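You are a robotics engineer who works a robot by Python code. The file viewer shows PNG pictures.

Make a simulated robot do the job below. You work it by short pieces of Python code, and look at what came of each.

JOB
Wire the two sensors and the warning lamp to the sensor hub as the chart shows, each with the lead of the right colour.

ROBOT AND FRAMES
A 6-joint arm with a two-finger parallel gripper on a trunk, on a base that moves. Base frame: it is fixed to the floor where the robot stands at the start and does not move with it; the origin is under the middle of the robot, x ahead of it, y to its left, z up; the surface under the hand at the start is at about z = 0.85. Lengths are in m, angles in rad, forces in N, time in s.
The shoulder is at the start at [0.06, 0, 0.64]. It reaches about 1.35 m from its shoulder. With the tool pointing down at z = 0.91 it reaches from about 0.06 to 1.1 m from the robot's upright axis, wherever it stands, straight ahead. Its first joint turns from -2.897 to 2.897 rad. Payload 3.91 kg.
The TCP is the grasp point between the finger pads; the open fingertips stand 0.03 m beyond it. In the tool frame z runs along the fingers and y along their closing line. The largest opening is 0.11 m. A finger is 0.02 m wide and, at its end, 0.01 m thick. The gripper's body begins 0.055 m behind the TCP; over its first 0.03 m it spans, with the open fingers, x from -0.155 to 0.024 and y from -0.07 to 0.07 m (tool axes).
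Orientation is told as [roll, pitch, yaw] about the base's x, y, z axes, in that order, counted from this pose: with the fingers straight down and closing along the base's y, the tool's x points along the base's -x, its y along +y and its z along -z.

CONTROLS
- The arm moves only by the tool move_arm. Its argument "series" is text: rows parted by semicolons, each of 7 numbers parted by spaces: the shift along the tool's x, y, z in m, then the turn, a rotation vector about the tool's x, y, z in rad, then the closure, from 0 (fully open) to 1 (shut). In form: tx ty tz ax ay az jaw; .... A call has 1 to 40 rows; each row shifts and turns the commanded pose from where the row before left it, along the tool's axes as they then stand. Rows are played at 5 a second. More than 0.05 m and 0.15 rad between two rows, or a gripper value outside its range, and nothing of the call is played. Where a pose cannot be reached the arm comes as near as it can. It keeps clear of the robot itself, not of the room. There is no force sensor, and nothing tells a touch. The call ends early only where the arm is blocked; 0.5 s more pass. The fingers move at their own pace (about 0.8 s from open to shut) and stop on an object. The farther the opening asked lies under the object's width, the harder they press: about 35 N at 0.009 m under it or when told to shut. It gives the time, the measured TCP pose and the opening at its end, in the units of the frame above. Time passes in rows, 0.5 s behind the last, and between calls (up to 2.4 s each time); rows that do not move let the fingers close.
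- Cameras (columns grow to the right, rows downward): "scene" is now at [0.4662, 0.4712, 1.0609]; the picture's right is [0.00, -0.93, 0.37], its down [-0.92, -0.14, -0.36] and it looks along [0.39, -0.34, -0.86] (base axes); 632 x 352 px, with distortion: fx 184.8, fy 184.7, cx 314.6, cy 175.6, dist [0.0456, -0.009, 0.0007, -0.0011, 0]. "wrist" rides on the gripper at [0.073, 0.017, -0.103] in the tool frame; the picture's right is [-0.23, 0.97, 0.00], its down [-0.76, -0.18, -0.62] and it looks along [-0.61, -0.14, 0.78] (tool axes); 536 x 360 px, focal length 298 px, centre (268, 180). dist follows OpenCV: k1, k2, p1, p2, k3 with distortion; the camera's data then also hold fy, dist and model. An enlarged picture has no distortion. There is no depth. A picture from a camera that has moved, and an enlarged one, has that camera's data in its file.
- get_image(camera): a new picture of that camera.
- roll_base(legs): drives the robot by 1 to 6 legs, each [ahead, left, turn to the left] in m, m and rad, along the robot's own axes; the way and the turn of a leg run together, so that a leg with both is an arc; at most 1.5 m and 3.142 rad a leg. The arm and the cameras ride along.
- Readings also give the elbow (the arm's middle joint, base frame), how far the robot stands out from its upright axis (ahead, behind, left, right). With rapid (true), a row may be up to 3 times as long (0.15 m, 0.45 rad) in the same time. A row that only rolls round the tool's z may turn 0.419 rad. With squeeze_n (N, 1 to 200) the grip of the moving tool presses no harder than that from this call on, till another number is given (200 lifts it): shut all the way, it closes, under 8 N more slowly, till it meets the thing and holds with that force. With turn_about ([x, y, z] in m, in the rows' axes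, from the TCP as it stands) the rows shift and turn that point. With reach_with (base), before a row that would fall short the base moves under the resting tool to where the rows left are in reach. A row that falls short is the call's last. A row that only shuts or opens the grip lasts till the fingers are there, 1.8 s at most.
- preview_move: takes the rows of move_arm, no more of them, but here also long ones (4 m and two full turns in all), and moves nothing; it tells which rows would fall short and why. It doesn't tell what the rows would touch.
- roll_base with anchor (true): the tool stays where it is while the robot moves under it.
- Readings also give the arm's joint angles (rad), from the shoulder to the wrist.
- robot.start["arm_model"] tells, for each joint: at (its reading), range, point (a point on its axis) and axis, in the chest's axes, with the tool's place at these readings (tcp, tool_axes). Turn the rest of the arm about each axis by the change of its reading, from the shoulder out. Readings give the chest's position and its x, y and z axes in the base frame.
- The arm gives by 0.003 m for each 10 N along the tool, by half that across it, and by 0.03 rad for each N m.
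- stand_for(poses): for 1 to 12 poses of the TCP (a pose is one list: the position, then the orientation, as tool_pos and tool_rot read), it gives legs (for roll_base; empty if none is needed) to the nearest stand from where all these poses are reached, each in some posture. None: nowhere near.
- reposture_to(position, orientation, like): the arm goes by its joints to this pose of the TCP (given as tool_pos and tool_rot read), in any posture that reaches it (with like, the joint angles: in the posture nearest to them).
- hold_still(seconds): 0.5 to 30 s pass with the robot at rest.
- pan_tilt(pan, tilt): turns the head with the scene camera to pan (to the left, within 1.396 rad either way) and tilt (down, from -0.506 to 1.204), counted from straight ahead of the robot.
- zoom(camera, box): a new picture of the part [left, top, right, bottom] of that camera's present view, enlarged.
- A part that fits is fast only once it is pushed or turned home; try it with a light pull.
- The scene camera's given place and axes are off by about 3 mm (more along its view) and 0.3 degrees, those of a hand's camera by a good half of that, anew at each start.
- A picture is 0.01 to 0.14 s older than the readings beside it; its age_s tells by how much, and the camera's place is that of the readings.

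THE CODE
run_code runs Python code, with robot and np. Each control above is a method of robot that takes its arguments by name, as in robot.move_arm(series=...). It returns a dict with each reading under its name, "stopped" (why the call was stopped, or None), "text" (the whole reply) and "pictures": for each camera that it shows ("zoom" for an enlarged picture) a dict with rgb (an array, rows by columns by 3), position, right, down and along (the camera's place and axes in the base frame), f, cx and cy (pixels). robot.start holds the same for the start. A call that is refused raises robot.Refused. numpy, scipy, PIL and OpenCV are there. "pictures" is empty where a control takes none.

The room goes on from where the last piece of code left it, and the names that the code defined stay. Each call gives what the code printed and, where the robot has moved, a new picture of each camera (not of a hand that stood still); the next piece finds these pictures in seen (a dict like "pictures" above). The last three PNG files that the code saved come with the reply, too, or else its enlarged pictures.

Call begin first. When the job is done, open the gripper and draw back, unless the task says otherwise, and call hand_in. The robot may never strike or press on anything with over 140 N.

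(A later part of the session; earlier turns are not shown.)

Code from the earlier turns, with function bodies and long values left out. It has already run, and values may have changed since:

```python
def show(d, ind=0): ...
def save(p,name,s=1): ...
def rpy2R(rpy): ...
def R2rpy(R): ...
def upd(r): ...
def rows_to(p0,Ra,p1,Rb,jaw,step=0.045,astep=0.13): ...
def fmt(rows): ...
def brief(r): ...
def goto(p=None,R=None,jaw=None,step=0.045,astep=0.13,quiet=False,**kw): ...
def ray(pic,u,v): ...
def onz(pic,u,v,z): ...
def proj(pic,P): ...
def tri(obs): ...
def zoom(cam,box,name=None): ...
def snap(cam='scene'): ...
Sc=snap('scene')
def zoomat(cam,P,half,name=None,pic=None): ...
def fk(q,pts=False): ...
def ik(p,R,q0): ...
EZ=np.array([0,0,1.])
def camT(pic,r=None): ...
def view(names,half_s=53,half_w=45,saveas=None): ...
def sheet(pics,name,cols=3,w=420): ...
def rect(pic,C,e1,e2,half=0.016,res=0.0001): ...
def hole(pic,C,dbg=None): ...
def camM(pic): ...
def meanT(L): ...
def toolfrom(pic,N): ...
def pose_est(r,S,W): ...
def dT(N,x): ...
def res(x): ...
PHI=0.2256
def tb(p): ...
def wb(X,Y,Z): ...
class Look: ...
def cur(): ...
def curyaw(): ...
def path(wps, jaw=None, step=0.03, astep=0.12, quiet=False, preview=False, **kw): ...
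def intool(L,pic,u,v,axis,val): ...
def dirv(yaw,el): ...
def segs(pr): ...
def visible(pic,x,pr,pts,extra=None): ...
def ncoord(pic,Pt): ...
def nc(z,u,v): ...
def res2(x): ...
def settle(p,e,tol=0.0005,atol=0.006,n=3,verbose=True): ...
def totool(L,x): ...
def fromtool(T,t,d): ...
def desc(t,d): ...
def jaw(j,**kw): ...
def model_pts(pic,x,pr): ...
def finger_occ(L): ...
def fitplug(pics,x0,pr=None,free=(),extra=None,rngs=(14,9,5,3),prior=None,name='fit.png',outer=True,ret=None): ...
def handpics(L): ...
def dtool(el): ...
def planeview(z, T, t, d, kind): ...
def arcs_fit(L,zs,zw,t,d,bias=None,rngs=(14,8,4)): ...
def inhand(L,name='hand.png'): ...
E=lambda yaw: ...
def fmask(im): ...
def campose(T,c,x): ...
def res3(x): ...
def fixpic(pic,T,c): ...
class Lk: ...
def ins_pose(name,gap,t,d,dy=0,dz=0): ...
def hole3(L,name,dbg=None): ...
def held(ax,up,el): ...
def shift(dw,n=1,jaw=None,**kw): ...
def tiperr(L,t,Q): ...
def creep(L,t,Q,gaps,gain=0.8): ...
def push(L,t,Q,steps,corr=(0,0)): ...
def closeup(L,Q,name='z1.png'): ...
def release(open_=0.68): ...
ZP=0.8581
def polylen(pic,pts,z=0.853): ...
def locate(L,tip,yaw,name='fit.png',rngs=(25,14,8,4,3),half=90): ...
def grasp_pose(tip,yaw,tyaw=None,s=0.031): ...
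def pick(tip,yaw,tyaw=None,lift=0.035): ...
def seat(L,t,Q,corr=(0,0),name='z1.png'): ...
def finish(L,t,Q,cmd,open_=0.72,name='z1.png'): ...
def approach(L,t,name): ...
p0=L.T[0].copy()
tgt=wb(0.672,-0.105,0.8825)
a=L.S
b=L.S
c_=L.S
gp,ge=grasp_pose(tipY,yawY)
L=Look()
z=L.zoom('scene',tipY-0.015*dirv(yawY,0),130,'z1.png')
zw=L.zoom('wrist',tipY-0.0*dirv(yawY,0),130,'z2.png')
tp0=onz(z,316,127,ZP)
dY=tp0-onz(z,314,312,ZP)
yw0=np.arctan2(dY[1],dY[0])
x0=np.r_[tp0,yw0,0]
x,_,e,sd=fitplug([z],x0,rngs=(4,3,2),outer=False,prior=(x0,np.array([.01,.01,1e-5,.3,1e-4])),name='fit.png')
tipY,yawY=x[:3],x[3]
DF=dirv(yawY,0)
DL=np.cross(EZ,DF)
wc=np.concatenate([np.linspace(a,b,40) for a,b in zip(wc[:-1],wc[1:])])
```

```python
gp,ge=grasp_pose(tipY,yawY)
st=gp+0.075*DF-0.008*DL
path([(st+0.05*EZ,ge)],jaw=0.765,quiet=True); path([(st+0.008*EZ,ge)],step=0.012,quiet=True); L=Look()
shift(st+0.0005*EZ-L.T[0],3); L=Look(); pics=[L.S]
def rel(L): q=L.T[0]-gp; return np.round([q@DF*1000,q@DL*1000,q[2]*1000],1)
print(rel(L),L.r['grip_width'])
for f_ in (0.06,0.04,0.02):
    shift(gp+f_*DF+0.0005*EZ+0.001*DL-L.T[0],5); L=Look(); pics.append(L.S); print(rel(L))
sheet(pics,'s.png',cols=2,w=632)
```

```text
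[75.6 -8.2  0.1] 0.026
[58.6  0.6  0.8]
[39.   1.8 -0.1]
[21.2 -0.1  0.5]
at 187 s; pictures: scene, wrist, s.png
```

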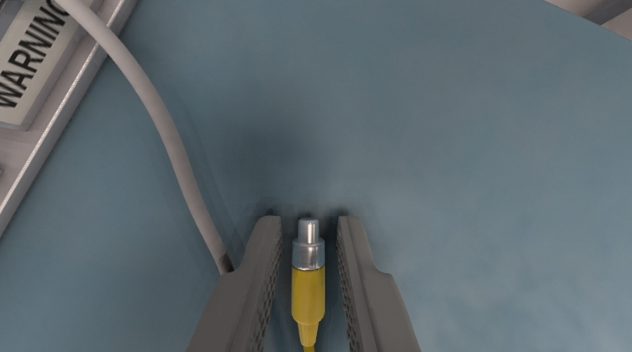

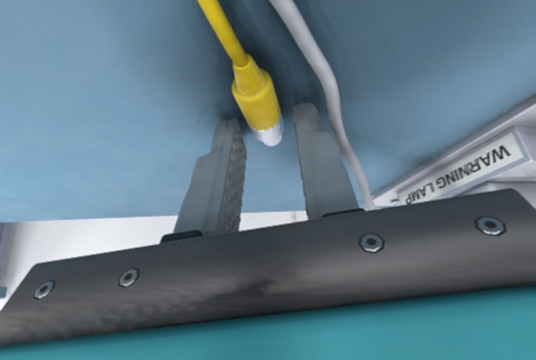

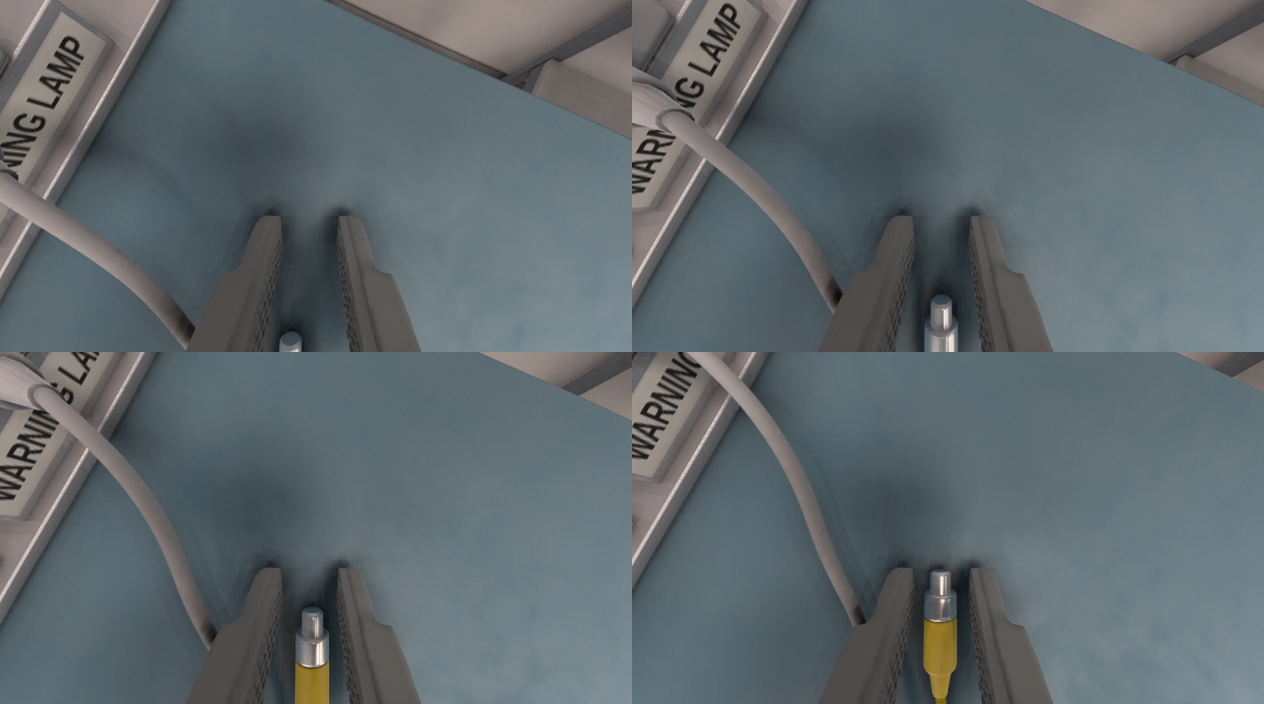

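```python
shift(gp-0.0003*EZ-L.T[0],5); L=Look(); print(rel(L)); a=L.S
jaw(0.82); jaw(1.0); L=Look(); print('closed at',tb(L.T[0]),R2rpy(L.T[1])); inhand(L,'hand0.png')
shift(0.003*EZ,2); shift(-0.025*DL-0.005*DF,4); shift(0.05*EZ-0.01*DF,5); L=Look(); inhand(L)
```

```text
[0.  0.9 0.2]
t 188.9 pos [0.6901, -0.0841, 0.8819] rot [0.0, -0.522, -0.894] grip 0.0201 q [0.007, -0.009, 0.0, 1.983, -0.522, 0.888, 1.166] stopped None
t 189.5 pos [0.6896, -0.0839, 0.8822] rot [-0.002, -0.522, -0.894] grip 0.0145 q [0.005, -0.01, 0.0, 1.983, -0.522, 0.89, 1.166] stopped None
closed at [ 0.6527 -0.2353  0.8818] [-0.0025 -0.5219 -0.8933]
axial, up (mm), pitch up (mrad): [-0.15  0.12  9.68] tip [-24.7783   0.      40.7606]
axial, up (mm), pitch up (mrad): [-0.08  0.1   5.96] tip [-24.769    0.      40.9156]
at 193 s; pictures: scene, wrist, hand0.png, hand.png
```

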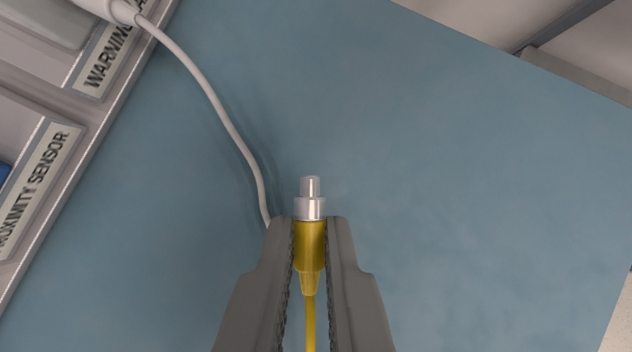

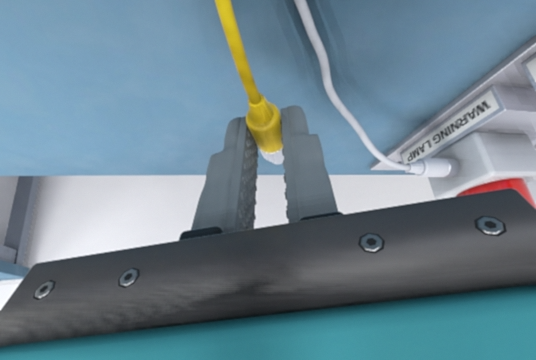

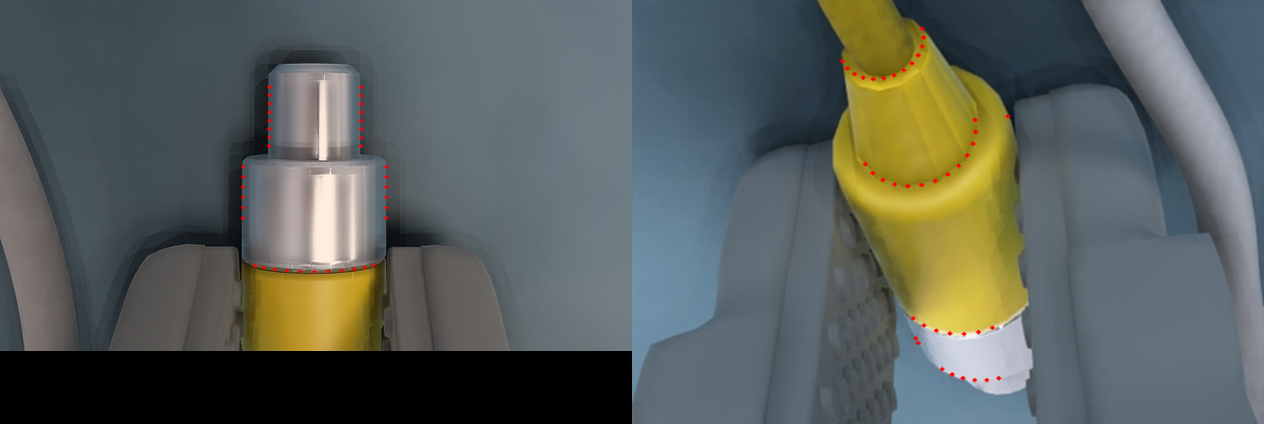

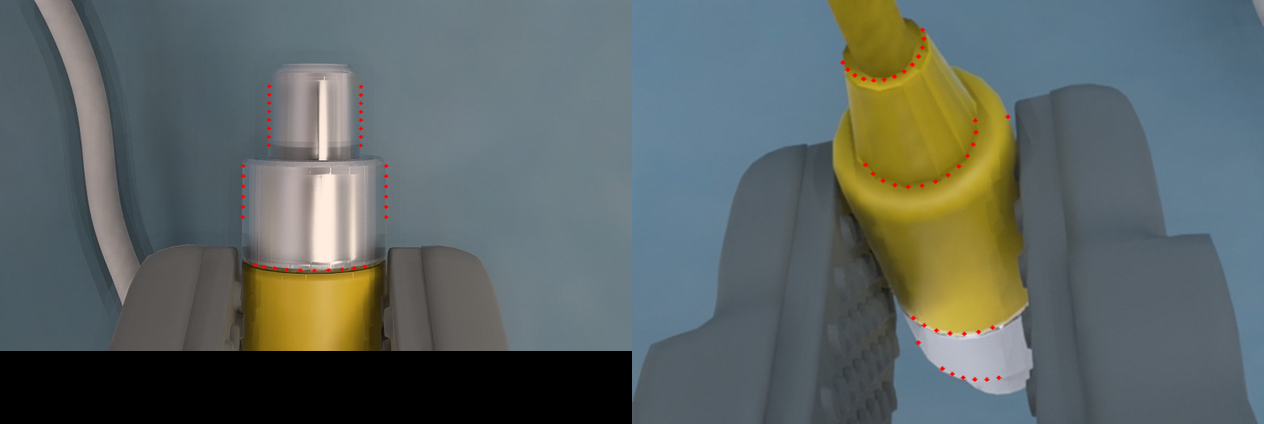

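```python
t,d=held(-0.0002,0.0002,-0.003); t=t+np.array([0,0.0001,0])
p,e=ins_pose('prox',0.04,t,d)
path([(wb(0.66,-0.2,0.94),E(-0.4)),(wb(0.70,-0.18,0.93),E(0))],step=0.012,astep=0.08); path([(p,e)],step=0.01); L=Look(); inhand(L)
L,QP=approach(L,t,'prox')
```

```text
t 196.2 pos [0.7238, -0.0187, 0.9293] rot [0.002, -0.525, 0.229] grip 0.0138 q [0.075, -0.033, 0.0, 1.916, 0.22, 0.763, -0.422] stopped None
t 197.1 pos [0.7471, -0.011, 0.9242] rot [0.002, -0.525, 0.227] grip 0.0138 q [0.058, 0.009, 0.0, 1.883, 0.209, 0.752, -0.401] stopped None
axial, up (mm), pitch up (mrad): [ -0.21   0.36 -18.56] tip [-24.4051   0.      41.2809]
gap 0.03 tip-hole mm [-29.4   -0.01   1.09] rpy [ 0.0021 -0.5248  0.2263]
hole on plane [-0.    0.56  1.21] r 5.465 res 0.025 by size [0.24 0.58 0.57]
gap 0.022 tip-hole mm [-22.84  -0.23  -0.21] rpy [ 0.0019 -0.5239  0.2266]
hole on plane [-0.    0.41 -1.42] r 5.622 res 0.029 by size [-0.59  0.33  0.55]
gap 0.015 tip-hole mm [-13.78   0.16  -0.72] rpy [ 0.0014 -0.5248  0.2261]
hole on plane [-0.    0.18  1.28] r 5.447 res 0.048 by size [0.19 0.21 0.36]
Q offset [-0.03  0.22  0.3 ]
gap 0.009 tip-hole mm [-8.64  0.59  0.26] rpy [ 0.0013 -0.5245  0.2269]
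gap 0.004 tip-hole mm [-4.98  0.97  0.17] rpy [ 0.0015 -0.5248  0.2268]
at 201 s; pictures: scene, wrist, hand.png, z1.png
```

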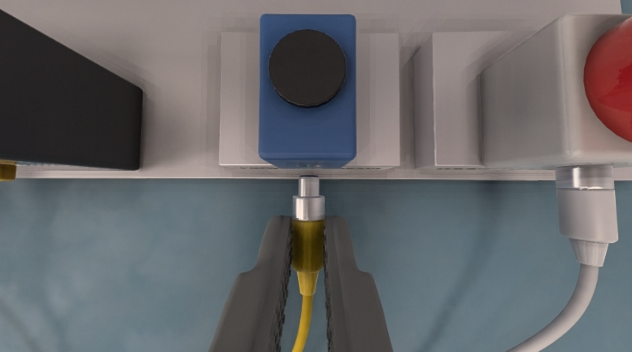

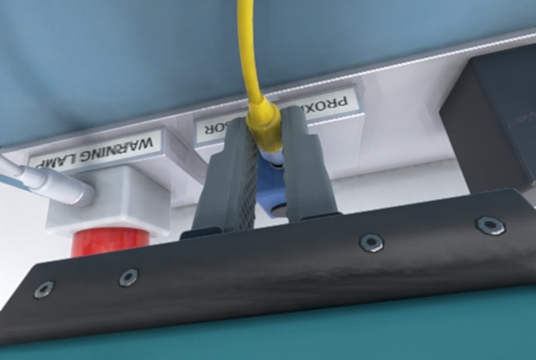

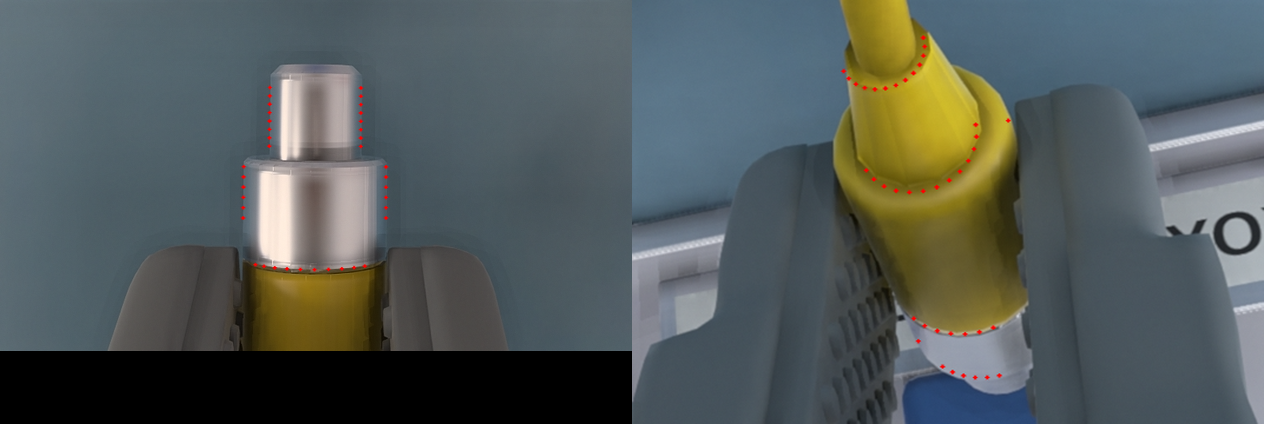

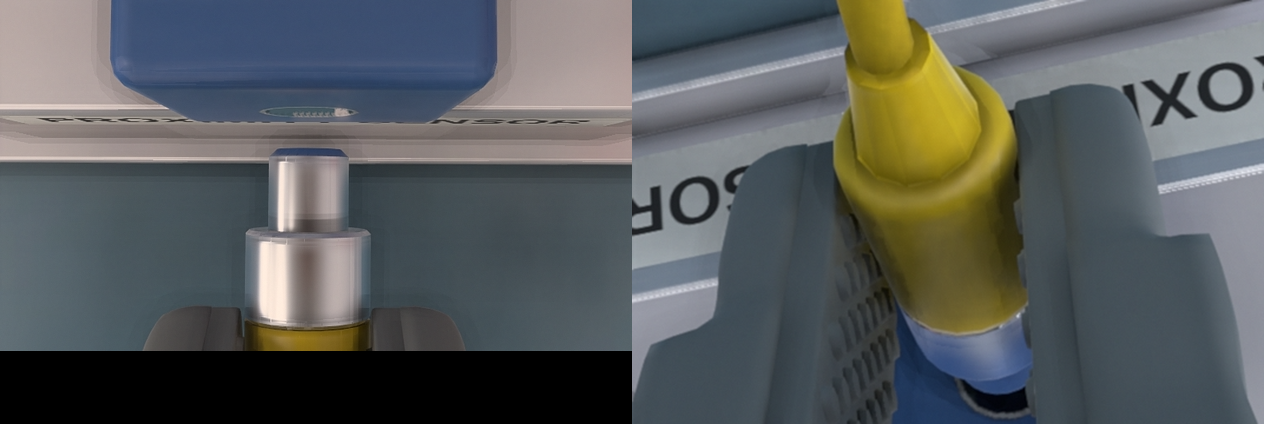

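```python
L,cmd=seat(L,t,QP,corr=(-0.0001,-0.0003))
```

```text
cmd -0.8 tip [-0.94 -0.19 -1.37] lag 0.1 rpy [ 0.002  -0.5247  0.2262] 0.0138
cmd 2.2 tip [ 1.41  0.37 -0.3 ] lag 0.8 rpy [ 0.0029 -0.5226  0.2283] 0.0138
cmd 5.2 tip [ 4.19  0.27 -1.29] lag 1.0 rpy [ 0.0028 -0.52    0.2276] 0.0138
cmd 8.2 tip [ 5.55  0.6  -0.21] lag 2.7 rpy [ 0.0036 -0.5153  0.228 ] 0.0138
cmd 11.2 tip [ 8.89  0.11 -0.68] lag 2.3 rpy [ 0.0029 -0.5171  0.2276] 0.0138
cmd 13.7 tip [ 9.44  0.54 -0.69] lag 4.3 rpy [ 0.0043 -0.5137  0.2277] 0.0138
cmd 15.2 tip [ 9.74  0.5  -0.7 ] lag 5.5 rpy [ 0.005  -0.5091  0.2284] 0.0138
at 206 s; pictures: scene, wrist, z1.png
```

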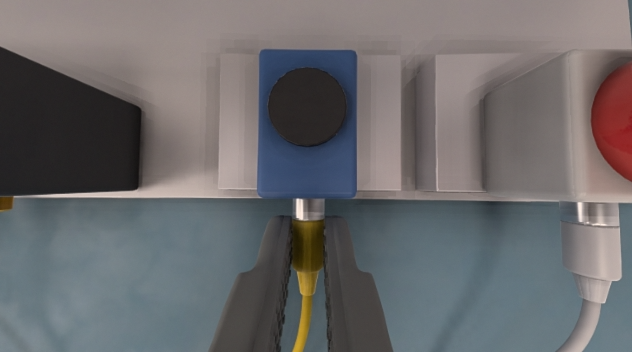

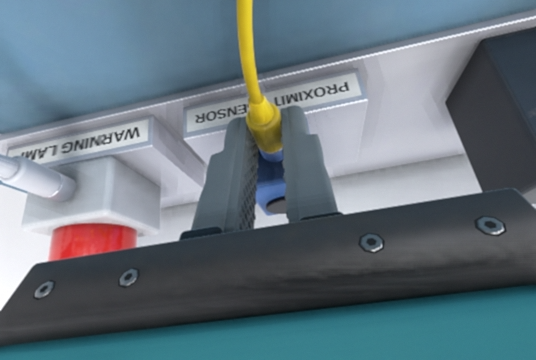

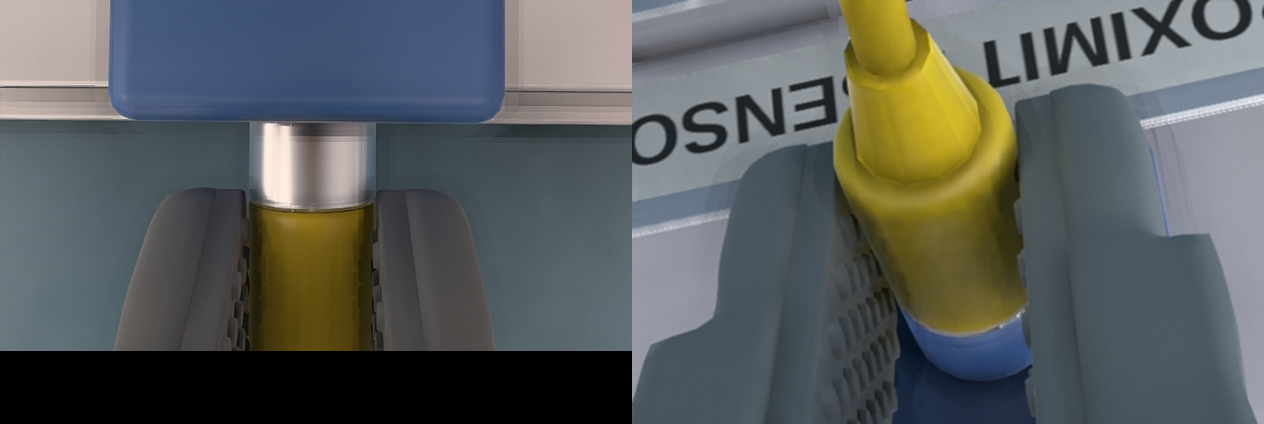

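```python
L=finish(L,t,QP,cmd,open_=0.7)
path([(wb(0.66,-0.13,1.03),E(0)),(wb(0.55,0.22,1.12),[0,-0.4,PHI])],jaw=0.7); jaw(0.0)
L=Look(); save(L.S,'s.png',2); LO=L
```

```text
pulled: cmd 8.2 tip [10.13  0.69 -0.13] [ 0.0038 -0.5187  0.2282]
neutral: tip [ 9.65  0.54 -0.13] [ 0.003  -0.5209  0.2274]
t 208.1 pos [0.7987, 0.0004, 0.9233] rot [0.003, -0.517, 0.219] grip 0.0335 q [0.035, 0.093, 0.0, 1.785, 0.185, 0.764, -0.354] stopped None
t 213.9 pos [0.4847, 0.336, 1.1197] rot [-0.002, -0.398, 0.23] grip 0.0335 q [-0.744, -0.202, 0.0, 1.712, -0.202, 1.286, 0.538] stopped None
t 214.9 pos [0.4849, 0.3344, 1.1211] rot [-0.004, -0.398, 0.23] grip 0.1097 q [-0.742, -0.204, 0.0, 1.712, -0.202, 1.288, 0.536] stopped None
at 215 s; pictures: scene, wrist, z1.png, s.png
```

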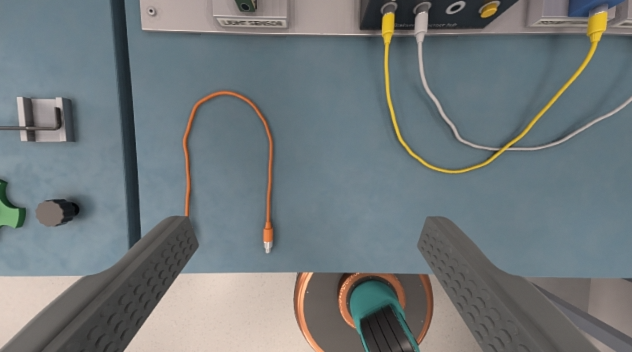

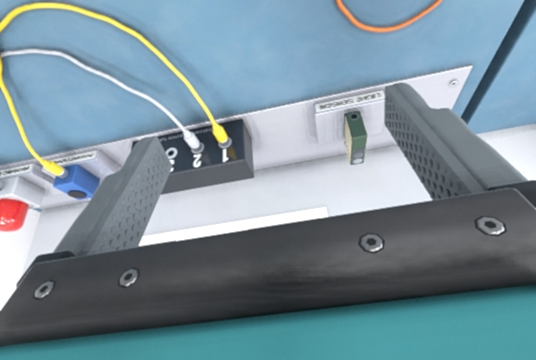

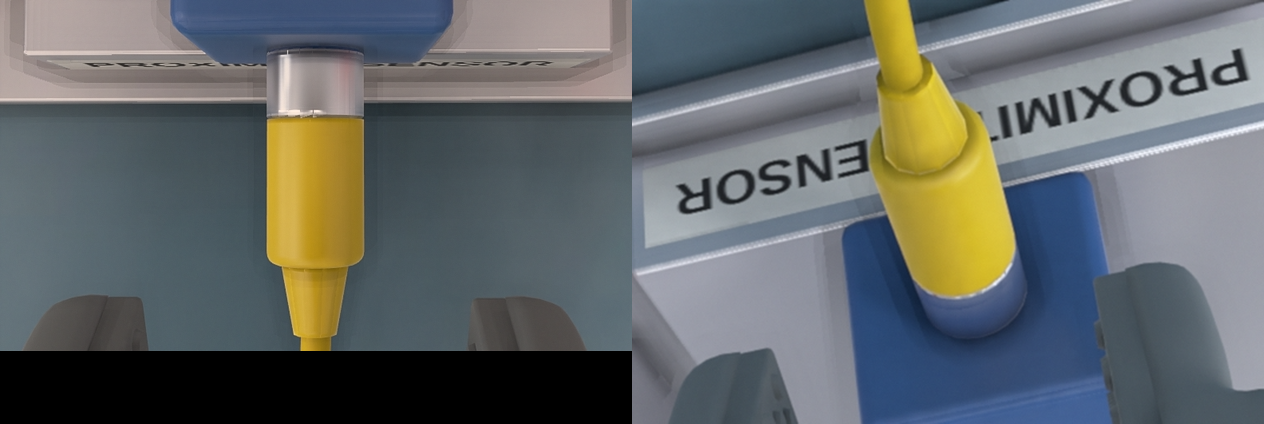

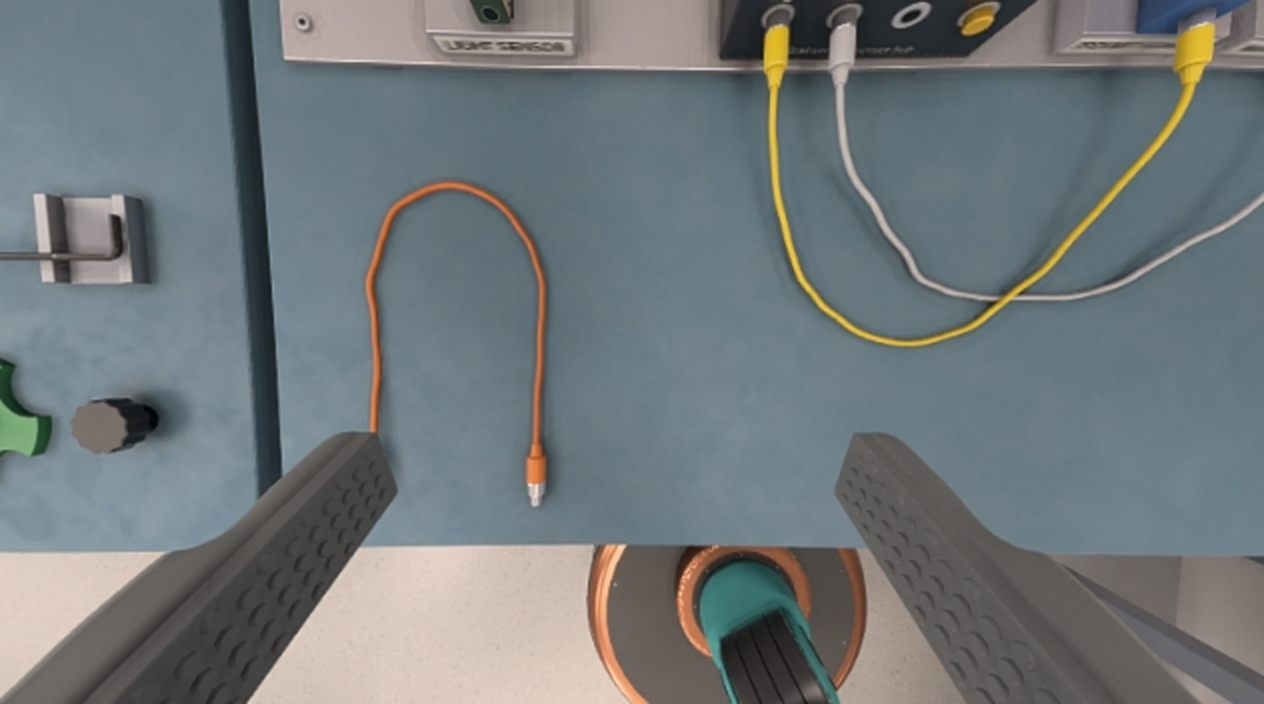

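```python
print('knob',tb(onz(LO.S,52,212,0.9)),'B',tb(onz(LO.S,267.5,253,ZP)))
tipA=onz(Sc,95,200,ZP); print(tb(tipA))
yawA=PHI+np.pi
gp,ge=grasp_pose(tipA,yawA)
wps=[(wb(0.54,0.36,1.02),E(0.4)),(wb(0.52,0.42,0.99),E(np.pi/2)),(gp+0.045*EZ,ge)]
path(wps,preview=True)
path(wps,jaw=0.64)
L=Look(); z=L.zoom('scene',tipA-0.025*dirv(yawA,0),100,'z1.png')
```

```text
knob [0.5176 0.598  0.9   ] B [0.4303 0.297  0.8581]
[0.4372 0.439  0.8581]
30 every row is in reach
t 221.4 pos [0.3692, 0.5364, 0.9263] rot [-0.006, -0.516, -2.912] grip 0.0399 q [-0.942, 0.176, 0.0, 1.676, 0.335, 1.682, -2.457] stopped None
at 221 s; pictures: scene, wrist, z1.png
```

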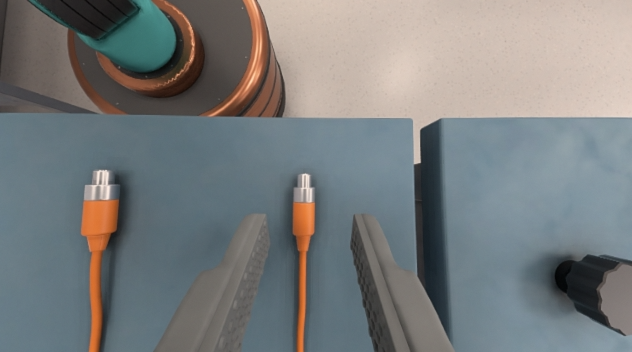

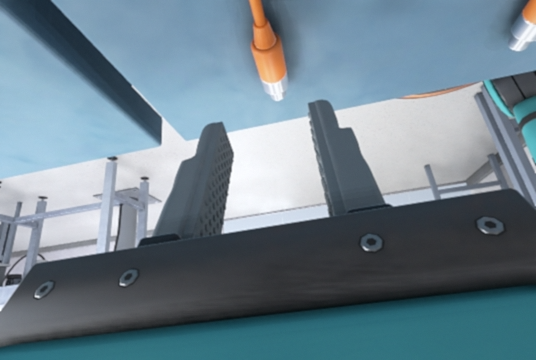

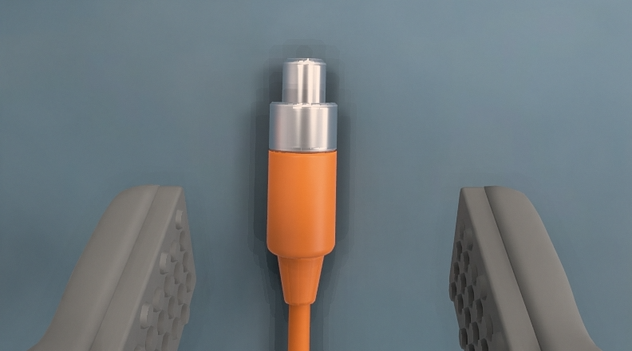

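```python
print('knob',tb(tri([(LO.S,49,213),(L.S,625,298)])[0]))
def locate2(z,utip,urear,name='fit.png'):
    tp0=onz(z,*utip,ZP); dY=tp0-onz(z,*urear,ZP); x0=np.r_[tp0,np.arctan2(dY[1],dY[0]),0]
    x,_,e,sd=fitplug([z],x0,rngs=(5,3,2),outer=False,prior=(x0,np.array([.01,.01,1e-5,.3,1e-4])),name=name)
    print('plug tip',tb(x[:3]),'yaw-PHI %.3f'%((x[3]-PHI)%(2*np.pi)),'e %.2f'%e); return x[:3],x[3]
tipA,yawA=locate2(z,(304.5,58),(299.5,303)); yawA%=2*np.pi
L,(t,d)=pick(tipA,yawA,lift=0.04)
```

```text
knob [0.51   0.633  0.8758]
plug tip [0.4353 0.4365 0.8581] yaw-PHI 3.129 e 0.23
to go [-0.7 -0.2 -7.5]
err [ 0.  -0.4 -0. ] [ 0.006  -0.5213 -2.9352]
t 224.1 pos [0.367, 0.5305, 0.8816] rot [-0.003, -0.523, -2.933] grip 0.0223 q [-0.935, 0.185, 0.0, 1.749, 0.339, 1.607, -2.473] stopped None
t 224.7 pos [0.3671, 0.5306, 0.8809] rot [-0.001, -0.526, -2.933] grip 0.0141 q [-0.935, 0.187, 0.0, 1.749, 0.339, 1.607, -2.473] stopped None
closed at [0.4769 0.4364 0.8813] [-0.0019 -0.5243 -2.9313]
axial, up (mm), pitch up (mrad): [ -0.31   0.11 -11.84] tip [-24.2974   0.      41.2709]
axial, up (mm), pitch up (mrad): [ -0.21   0.2  -10.04] tip [-24.463    0.      41.1969]
at 226 s; pictures: scene, wrist, fit.png, hand0.png, hand.png
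```

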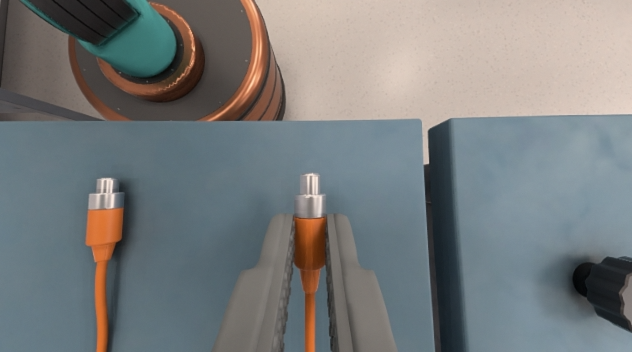

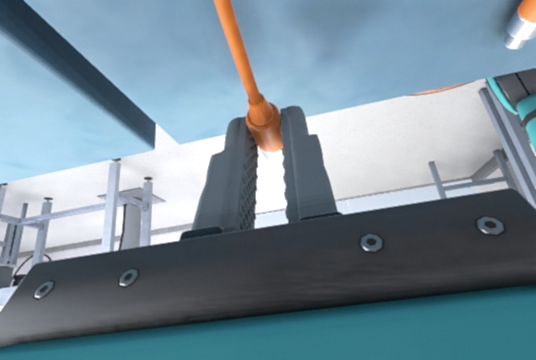

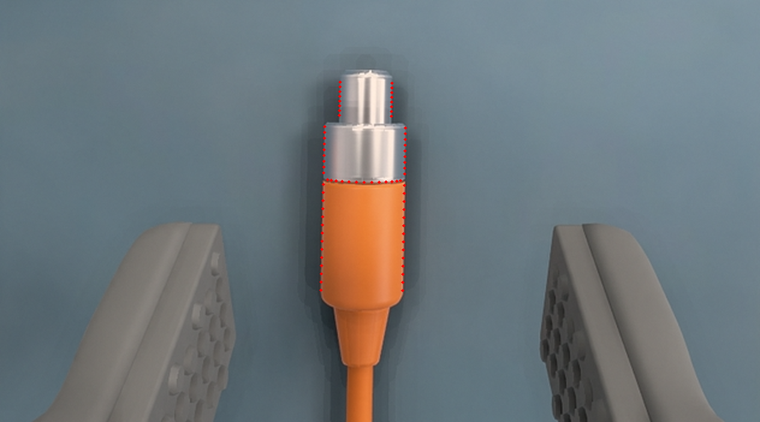

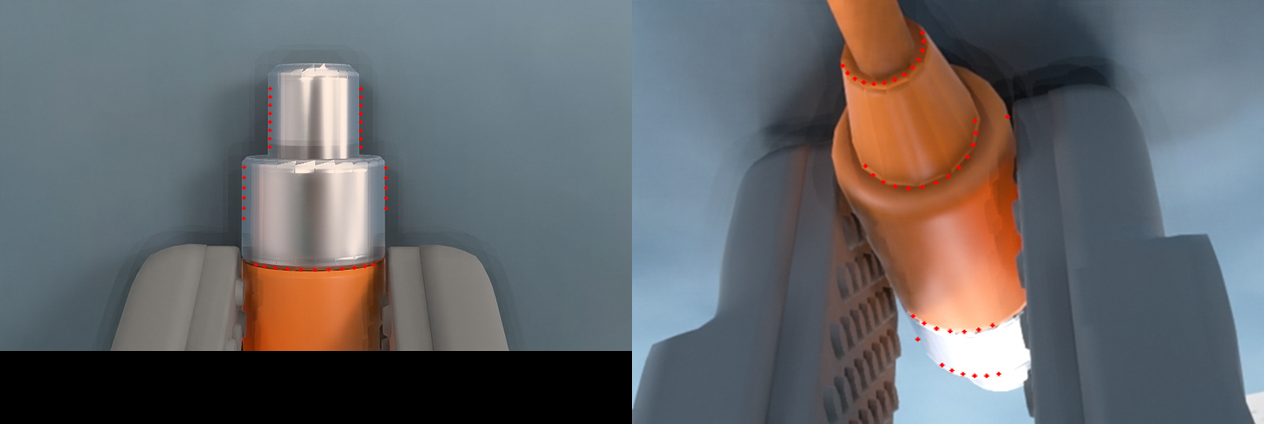

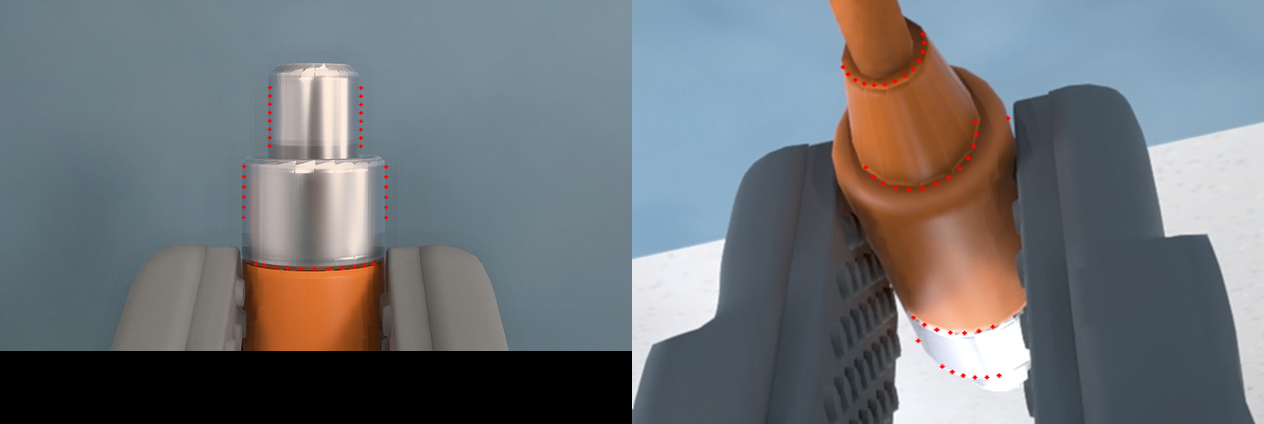

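```python
t,d=held(-0.0002,0.0001,-0.006); t=t+np.array([0,0.0001,0])
path([(wb(0.52,0.44,0.98),E(np.pi-0.6)),(wb(0.60,0.43,1.04),E(np.pi/2-0.2))],step=0.015,astep=0.09); L=Look(); a=L.S; aw=L.W
path([(wb(0.68,0.36,1.06),E(0.3)),(wb(0.70,0.2,1.05),E(-0.2))],step=0.015,astep=0.09); L=Look(); b=L.S
path([(wb(0.70,0.05,0.99),E(-0.2)),(wb(0.70,0.015,0.945),E(0))],step=0.012,astep=0.09); L=Look(); c_=L.S
sheet([a,aw,b,c_],'s.png',cols=2,w=632); inhand(L)
```

```text
t 230.8 pos [0.4897, 0.5532, 1.0404] rot [-0.001, -0.516, 1.599] grip 0.014 q [-0.812, 0.042, 0.0, 1.63, 0.398, 1.117, -0.897] stopped None
t 237.4 pos [0.636, 0.3498, 1.0505] rot [0.002, -0.52, 0.028] grip 0.014 q [-0.634, -0.019, 0.0, 1.679, -0.328, 1.061, 0.703] stopped None
t 242.2 pos [0.6782, 0.1712, 0.9445] rot [0.0, -0.524, 0.224] grip 0.014 q [-0.279, -0.082, 0.0, 1.939, -0.042, 0.759, 0.08] stopped None
axial, up (mm), pitch up (mrad): [ -0.14   0.09 -31.12] tip [-24.1285   0.      41.8827]
at 242 s; pictures: scene, wrist, s.png, hand.png
```

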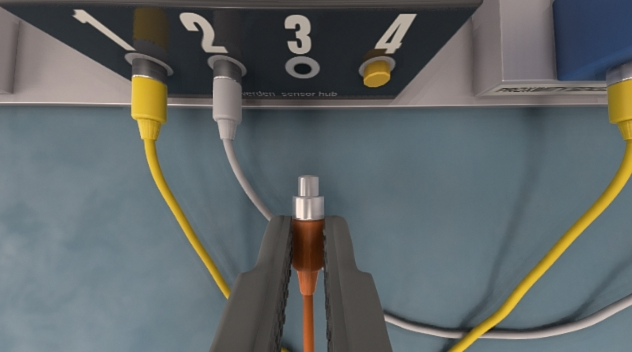

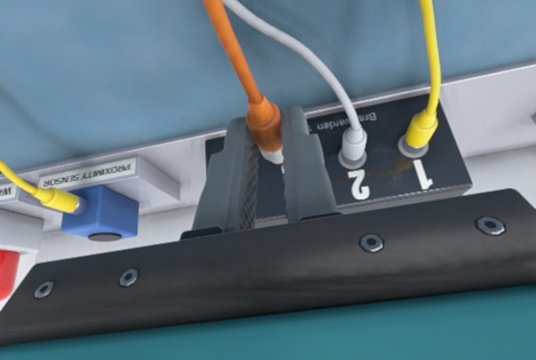

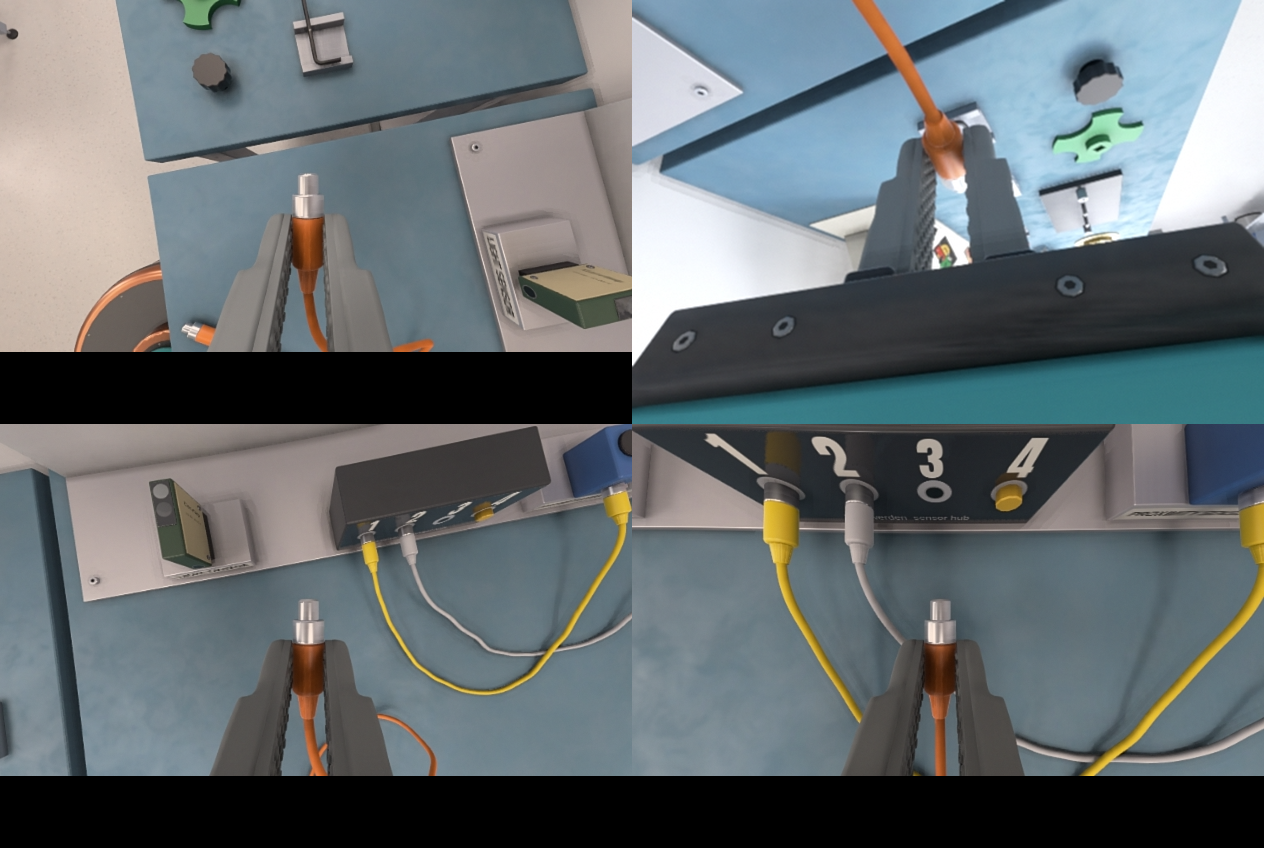

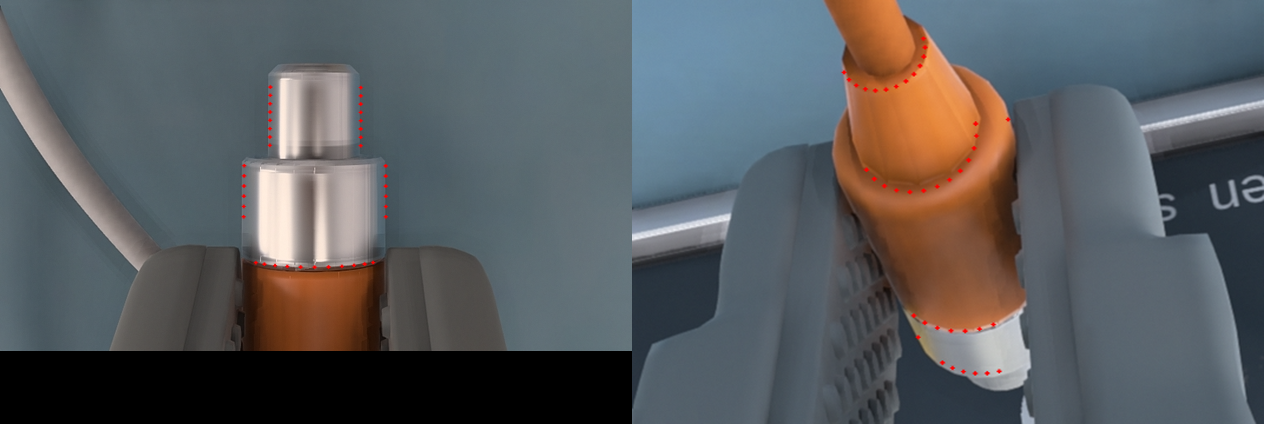

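```python
t,d=held(-0.0001,0.0,-0.008); t=t+np.array([0,0.0001,0])
p,e=ins_pose('p3',0.04,t,d); path([(p,e)],step=0.008); L=Look()
L,Q3=approach(L,t,'p3')
```

```text
t 243.5 pos [0.7044, 0.1828, 0.9237] rot [-0.001, -0.524, 0.221] grip 0.014 q [-0.286, -0.028, 0.0, 1.922, -0.049, 0.723, 0.093] stopped None
gap 0.03 tip-hole mm [-30.44   0.98  -0.27] rpy [ 0.0001 -0.5234  0.2222]
hole on plane [ 0.    1.15 -0.73] r 5.581 res 0.032 by size [-0.49  1.11  0.56]
gap 0.022 tip-hole mm [-21.43  -1.21   0.53] rpy [-0.0002 -0.5241  0.2223]
hole on plane [ 0.   -0.81  1.85] r 5.443 res 0.034 by size [ 0.3  -0.78  0.85]
gap 0.015 tip-hole mm [-15.15  -0.64  -0.71] rpy [-0.0007 -0.5228  0.2224]
hole on plane [-0.   -0.53 -0.48] r 5.527 res 0.045 by size [-0.09 -0.54 -0.09]
Q offset [-0.06 -0.04  0.26]
gap 0.009 tip-hole mm [-9.26  0.42  0.47] rpy [-0.0008 -0.5231  0.2224]
gap 0.004 tip-hole mm [-3.85  0.5   0.  ] rpy [-0.0002 -0.5238  0.2238]
at 260 s; pictures: scene, wrist, z1.png
```

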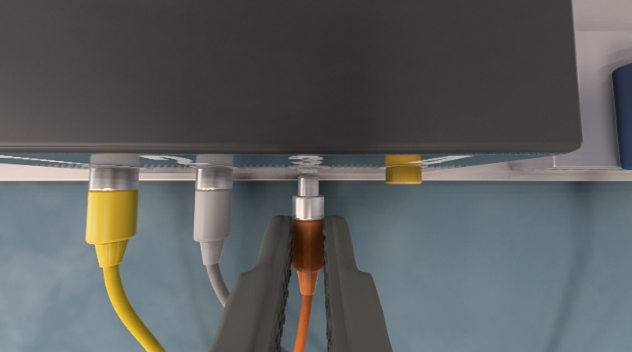

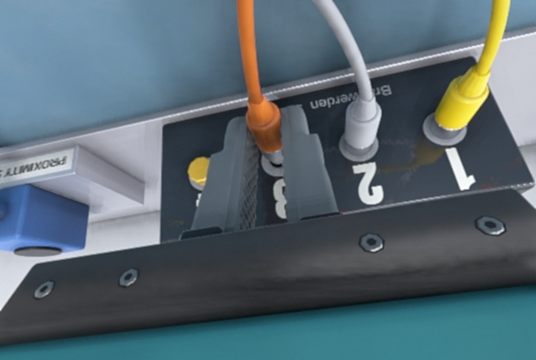

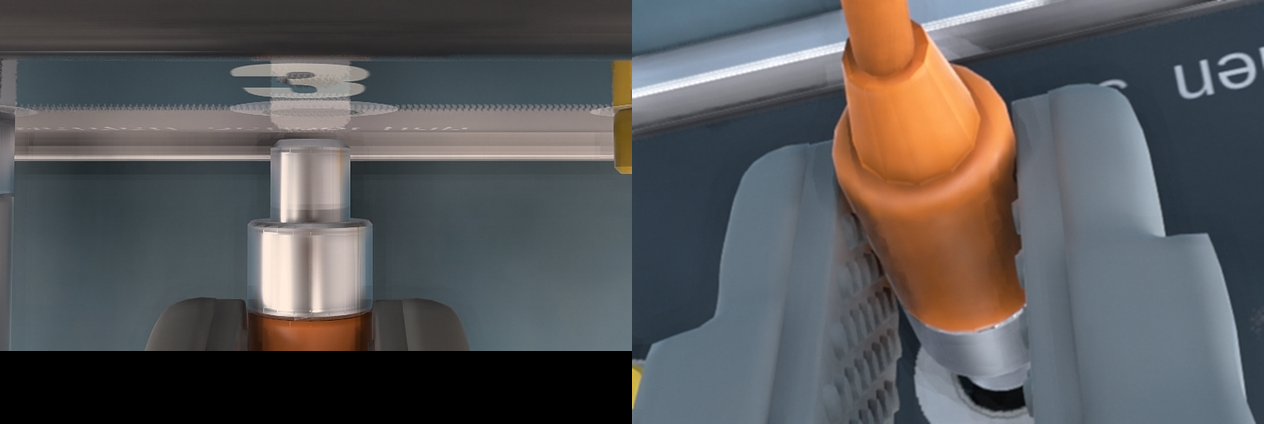

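```python
L,cmd=seat(L,t,Q3,corr=(-0.0005,0.0))
```

```text
cmd -0.8 tip [-1.33 -0.44 -0.1 ] lag 0.5 rpy [-0.0008 -0.5233  0.2226] 0.014
cmd 2.2 tip [ 1.65 -0.33 -0.13] lag 0.6 rpy [ 0.     -0.5215  0.2232] 0.014
cmd 5.2 tip [ 3.49 -0.34 -0.47] lag 1.7 rpy [-0.0011 -0.5207  0.2221] 0.014
cmd 8.2 tip [ 5.22  0.83 -0.43] lag 3.0 rpy [-0.0009 -0.5154  0.2221] 0.014
cmd 11.2 tip [ 9.29  0.22 -0.62] lag 1.9 rpy [-0.0012 -0.5154  0.2225] 0.014
cmd 13.7 tip [ 9.84  0.34 -0.07] lag 3.9 rpy [-0.0018 -0.5128  0.2224] 0.014
cmd 15.2 tip [10.12  0.2   0.07] lag 5.1 rpy [-0.0014 -0.5105  0.2235] 0.014
at 268 s; pictures: scene, wrist, z1.png
```

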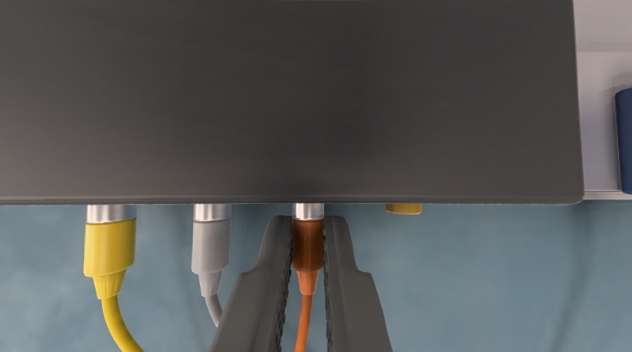

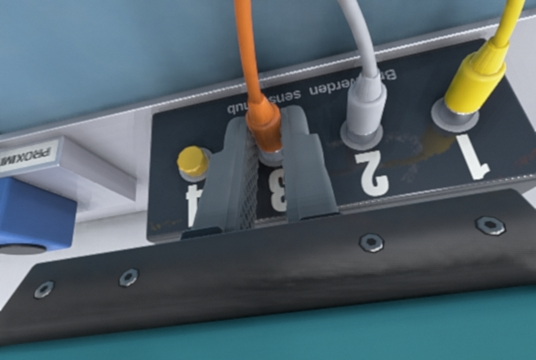

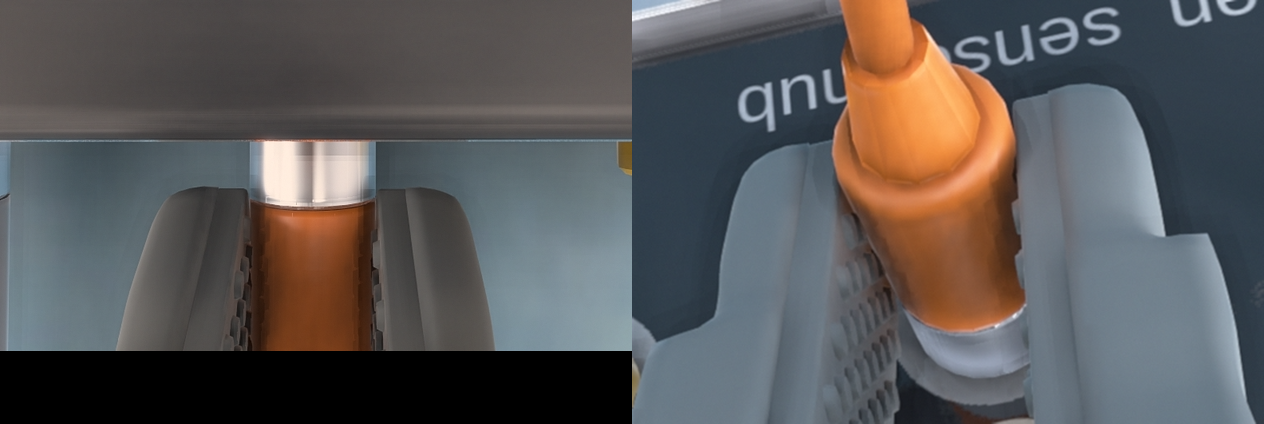

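```python
L=finish(L,t,Q3,cmd,open_=0.75)
path([(wb(0.66,0.04,1.03),E(0)),(wb(0.46,0.22,1.12),[0,-0.4,PHI])],jaw=0.75); jaw(0.0)
L=Look(); save(L.S,'s.png',2); LO=L
```

```text
pulled: cmd 8.2 tip [10.    0.1  -0.35] [-0.0012 -0.524   0.221 ]
neutral: tip [ 9.95  0.17 -0.31] [-0.0017 -0.5255  0.2221]
t 269.9 pos [0.7545, 0.1933, 0.9247] rot [0.0, -0.523, 0.224] grip 0.0282 q [-0.281, 0.058, 0.0, 1.829, -0.044, 0.731, 0.082] stopped None
t 274.5 pos [0.3991, 0.3177, 1.1207] rot [0.002, -0.401, 0.226] grip 0.0282 q [-0.855, -0.326, 0.0, 1.81, -0.236, 1.332, 0.646] stopped None
t 275.4 pos [0.3988, 0.3172, 1.1208] rot [0.004, -0.406, 0.228] grip 0.1095 q [-0.857, -0.328, 0.0, 1.812, -0.241, 1.326, 0.648] stopped None
at 275 s; pictures: scene, wrist, z1.png, s.png
```

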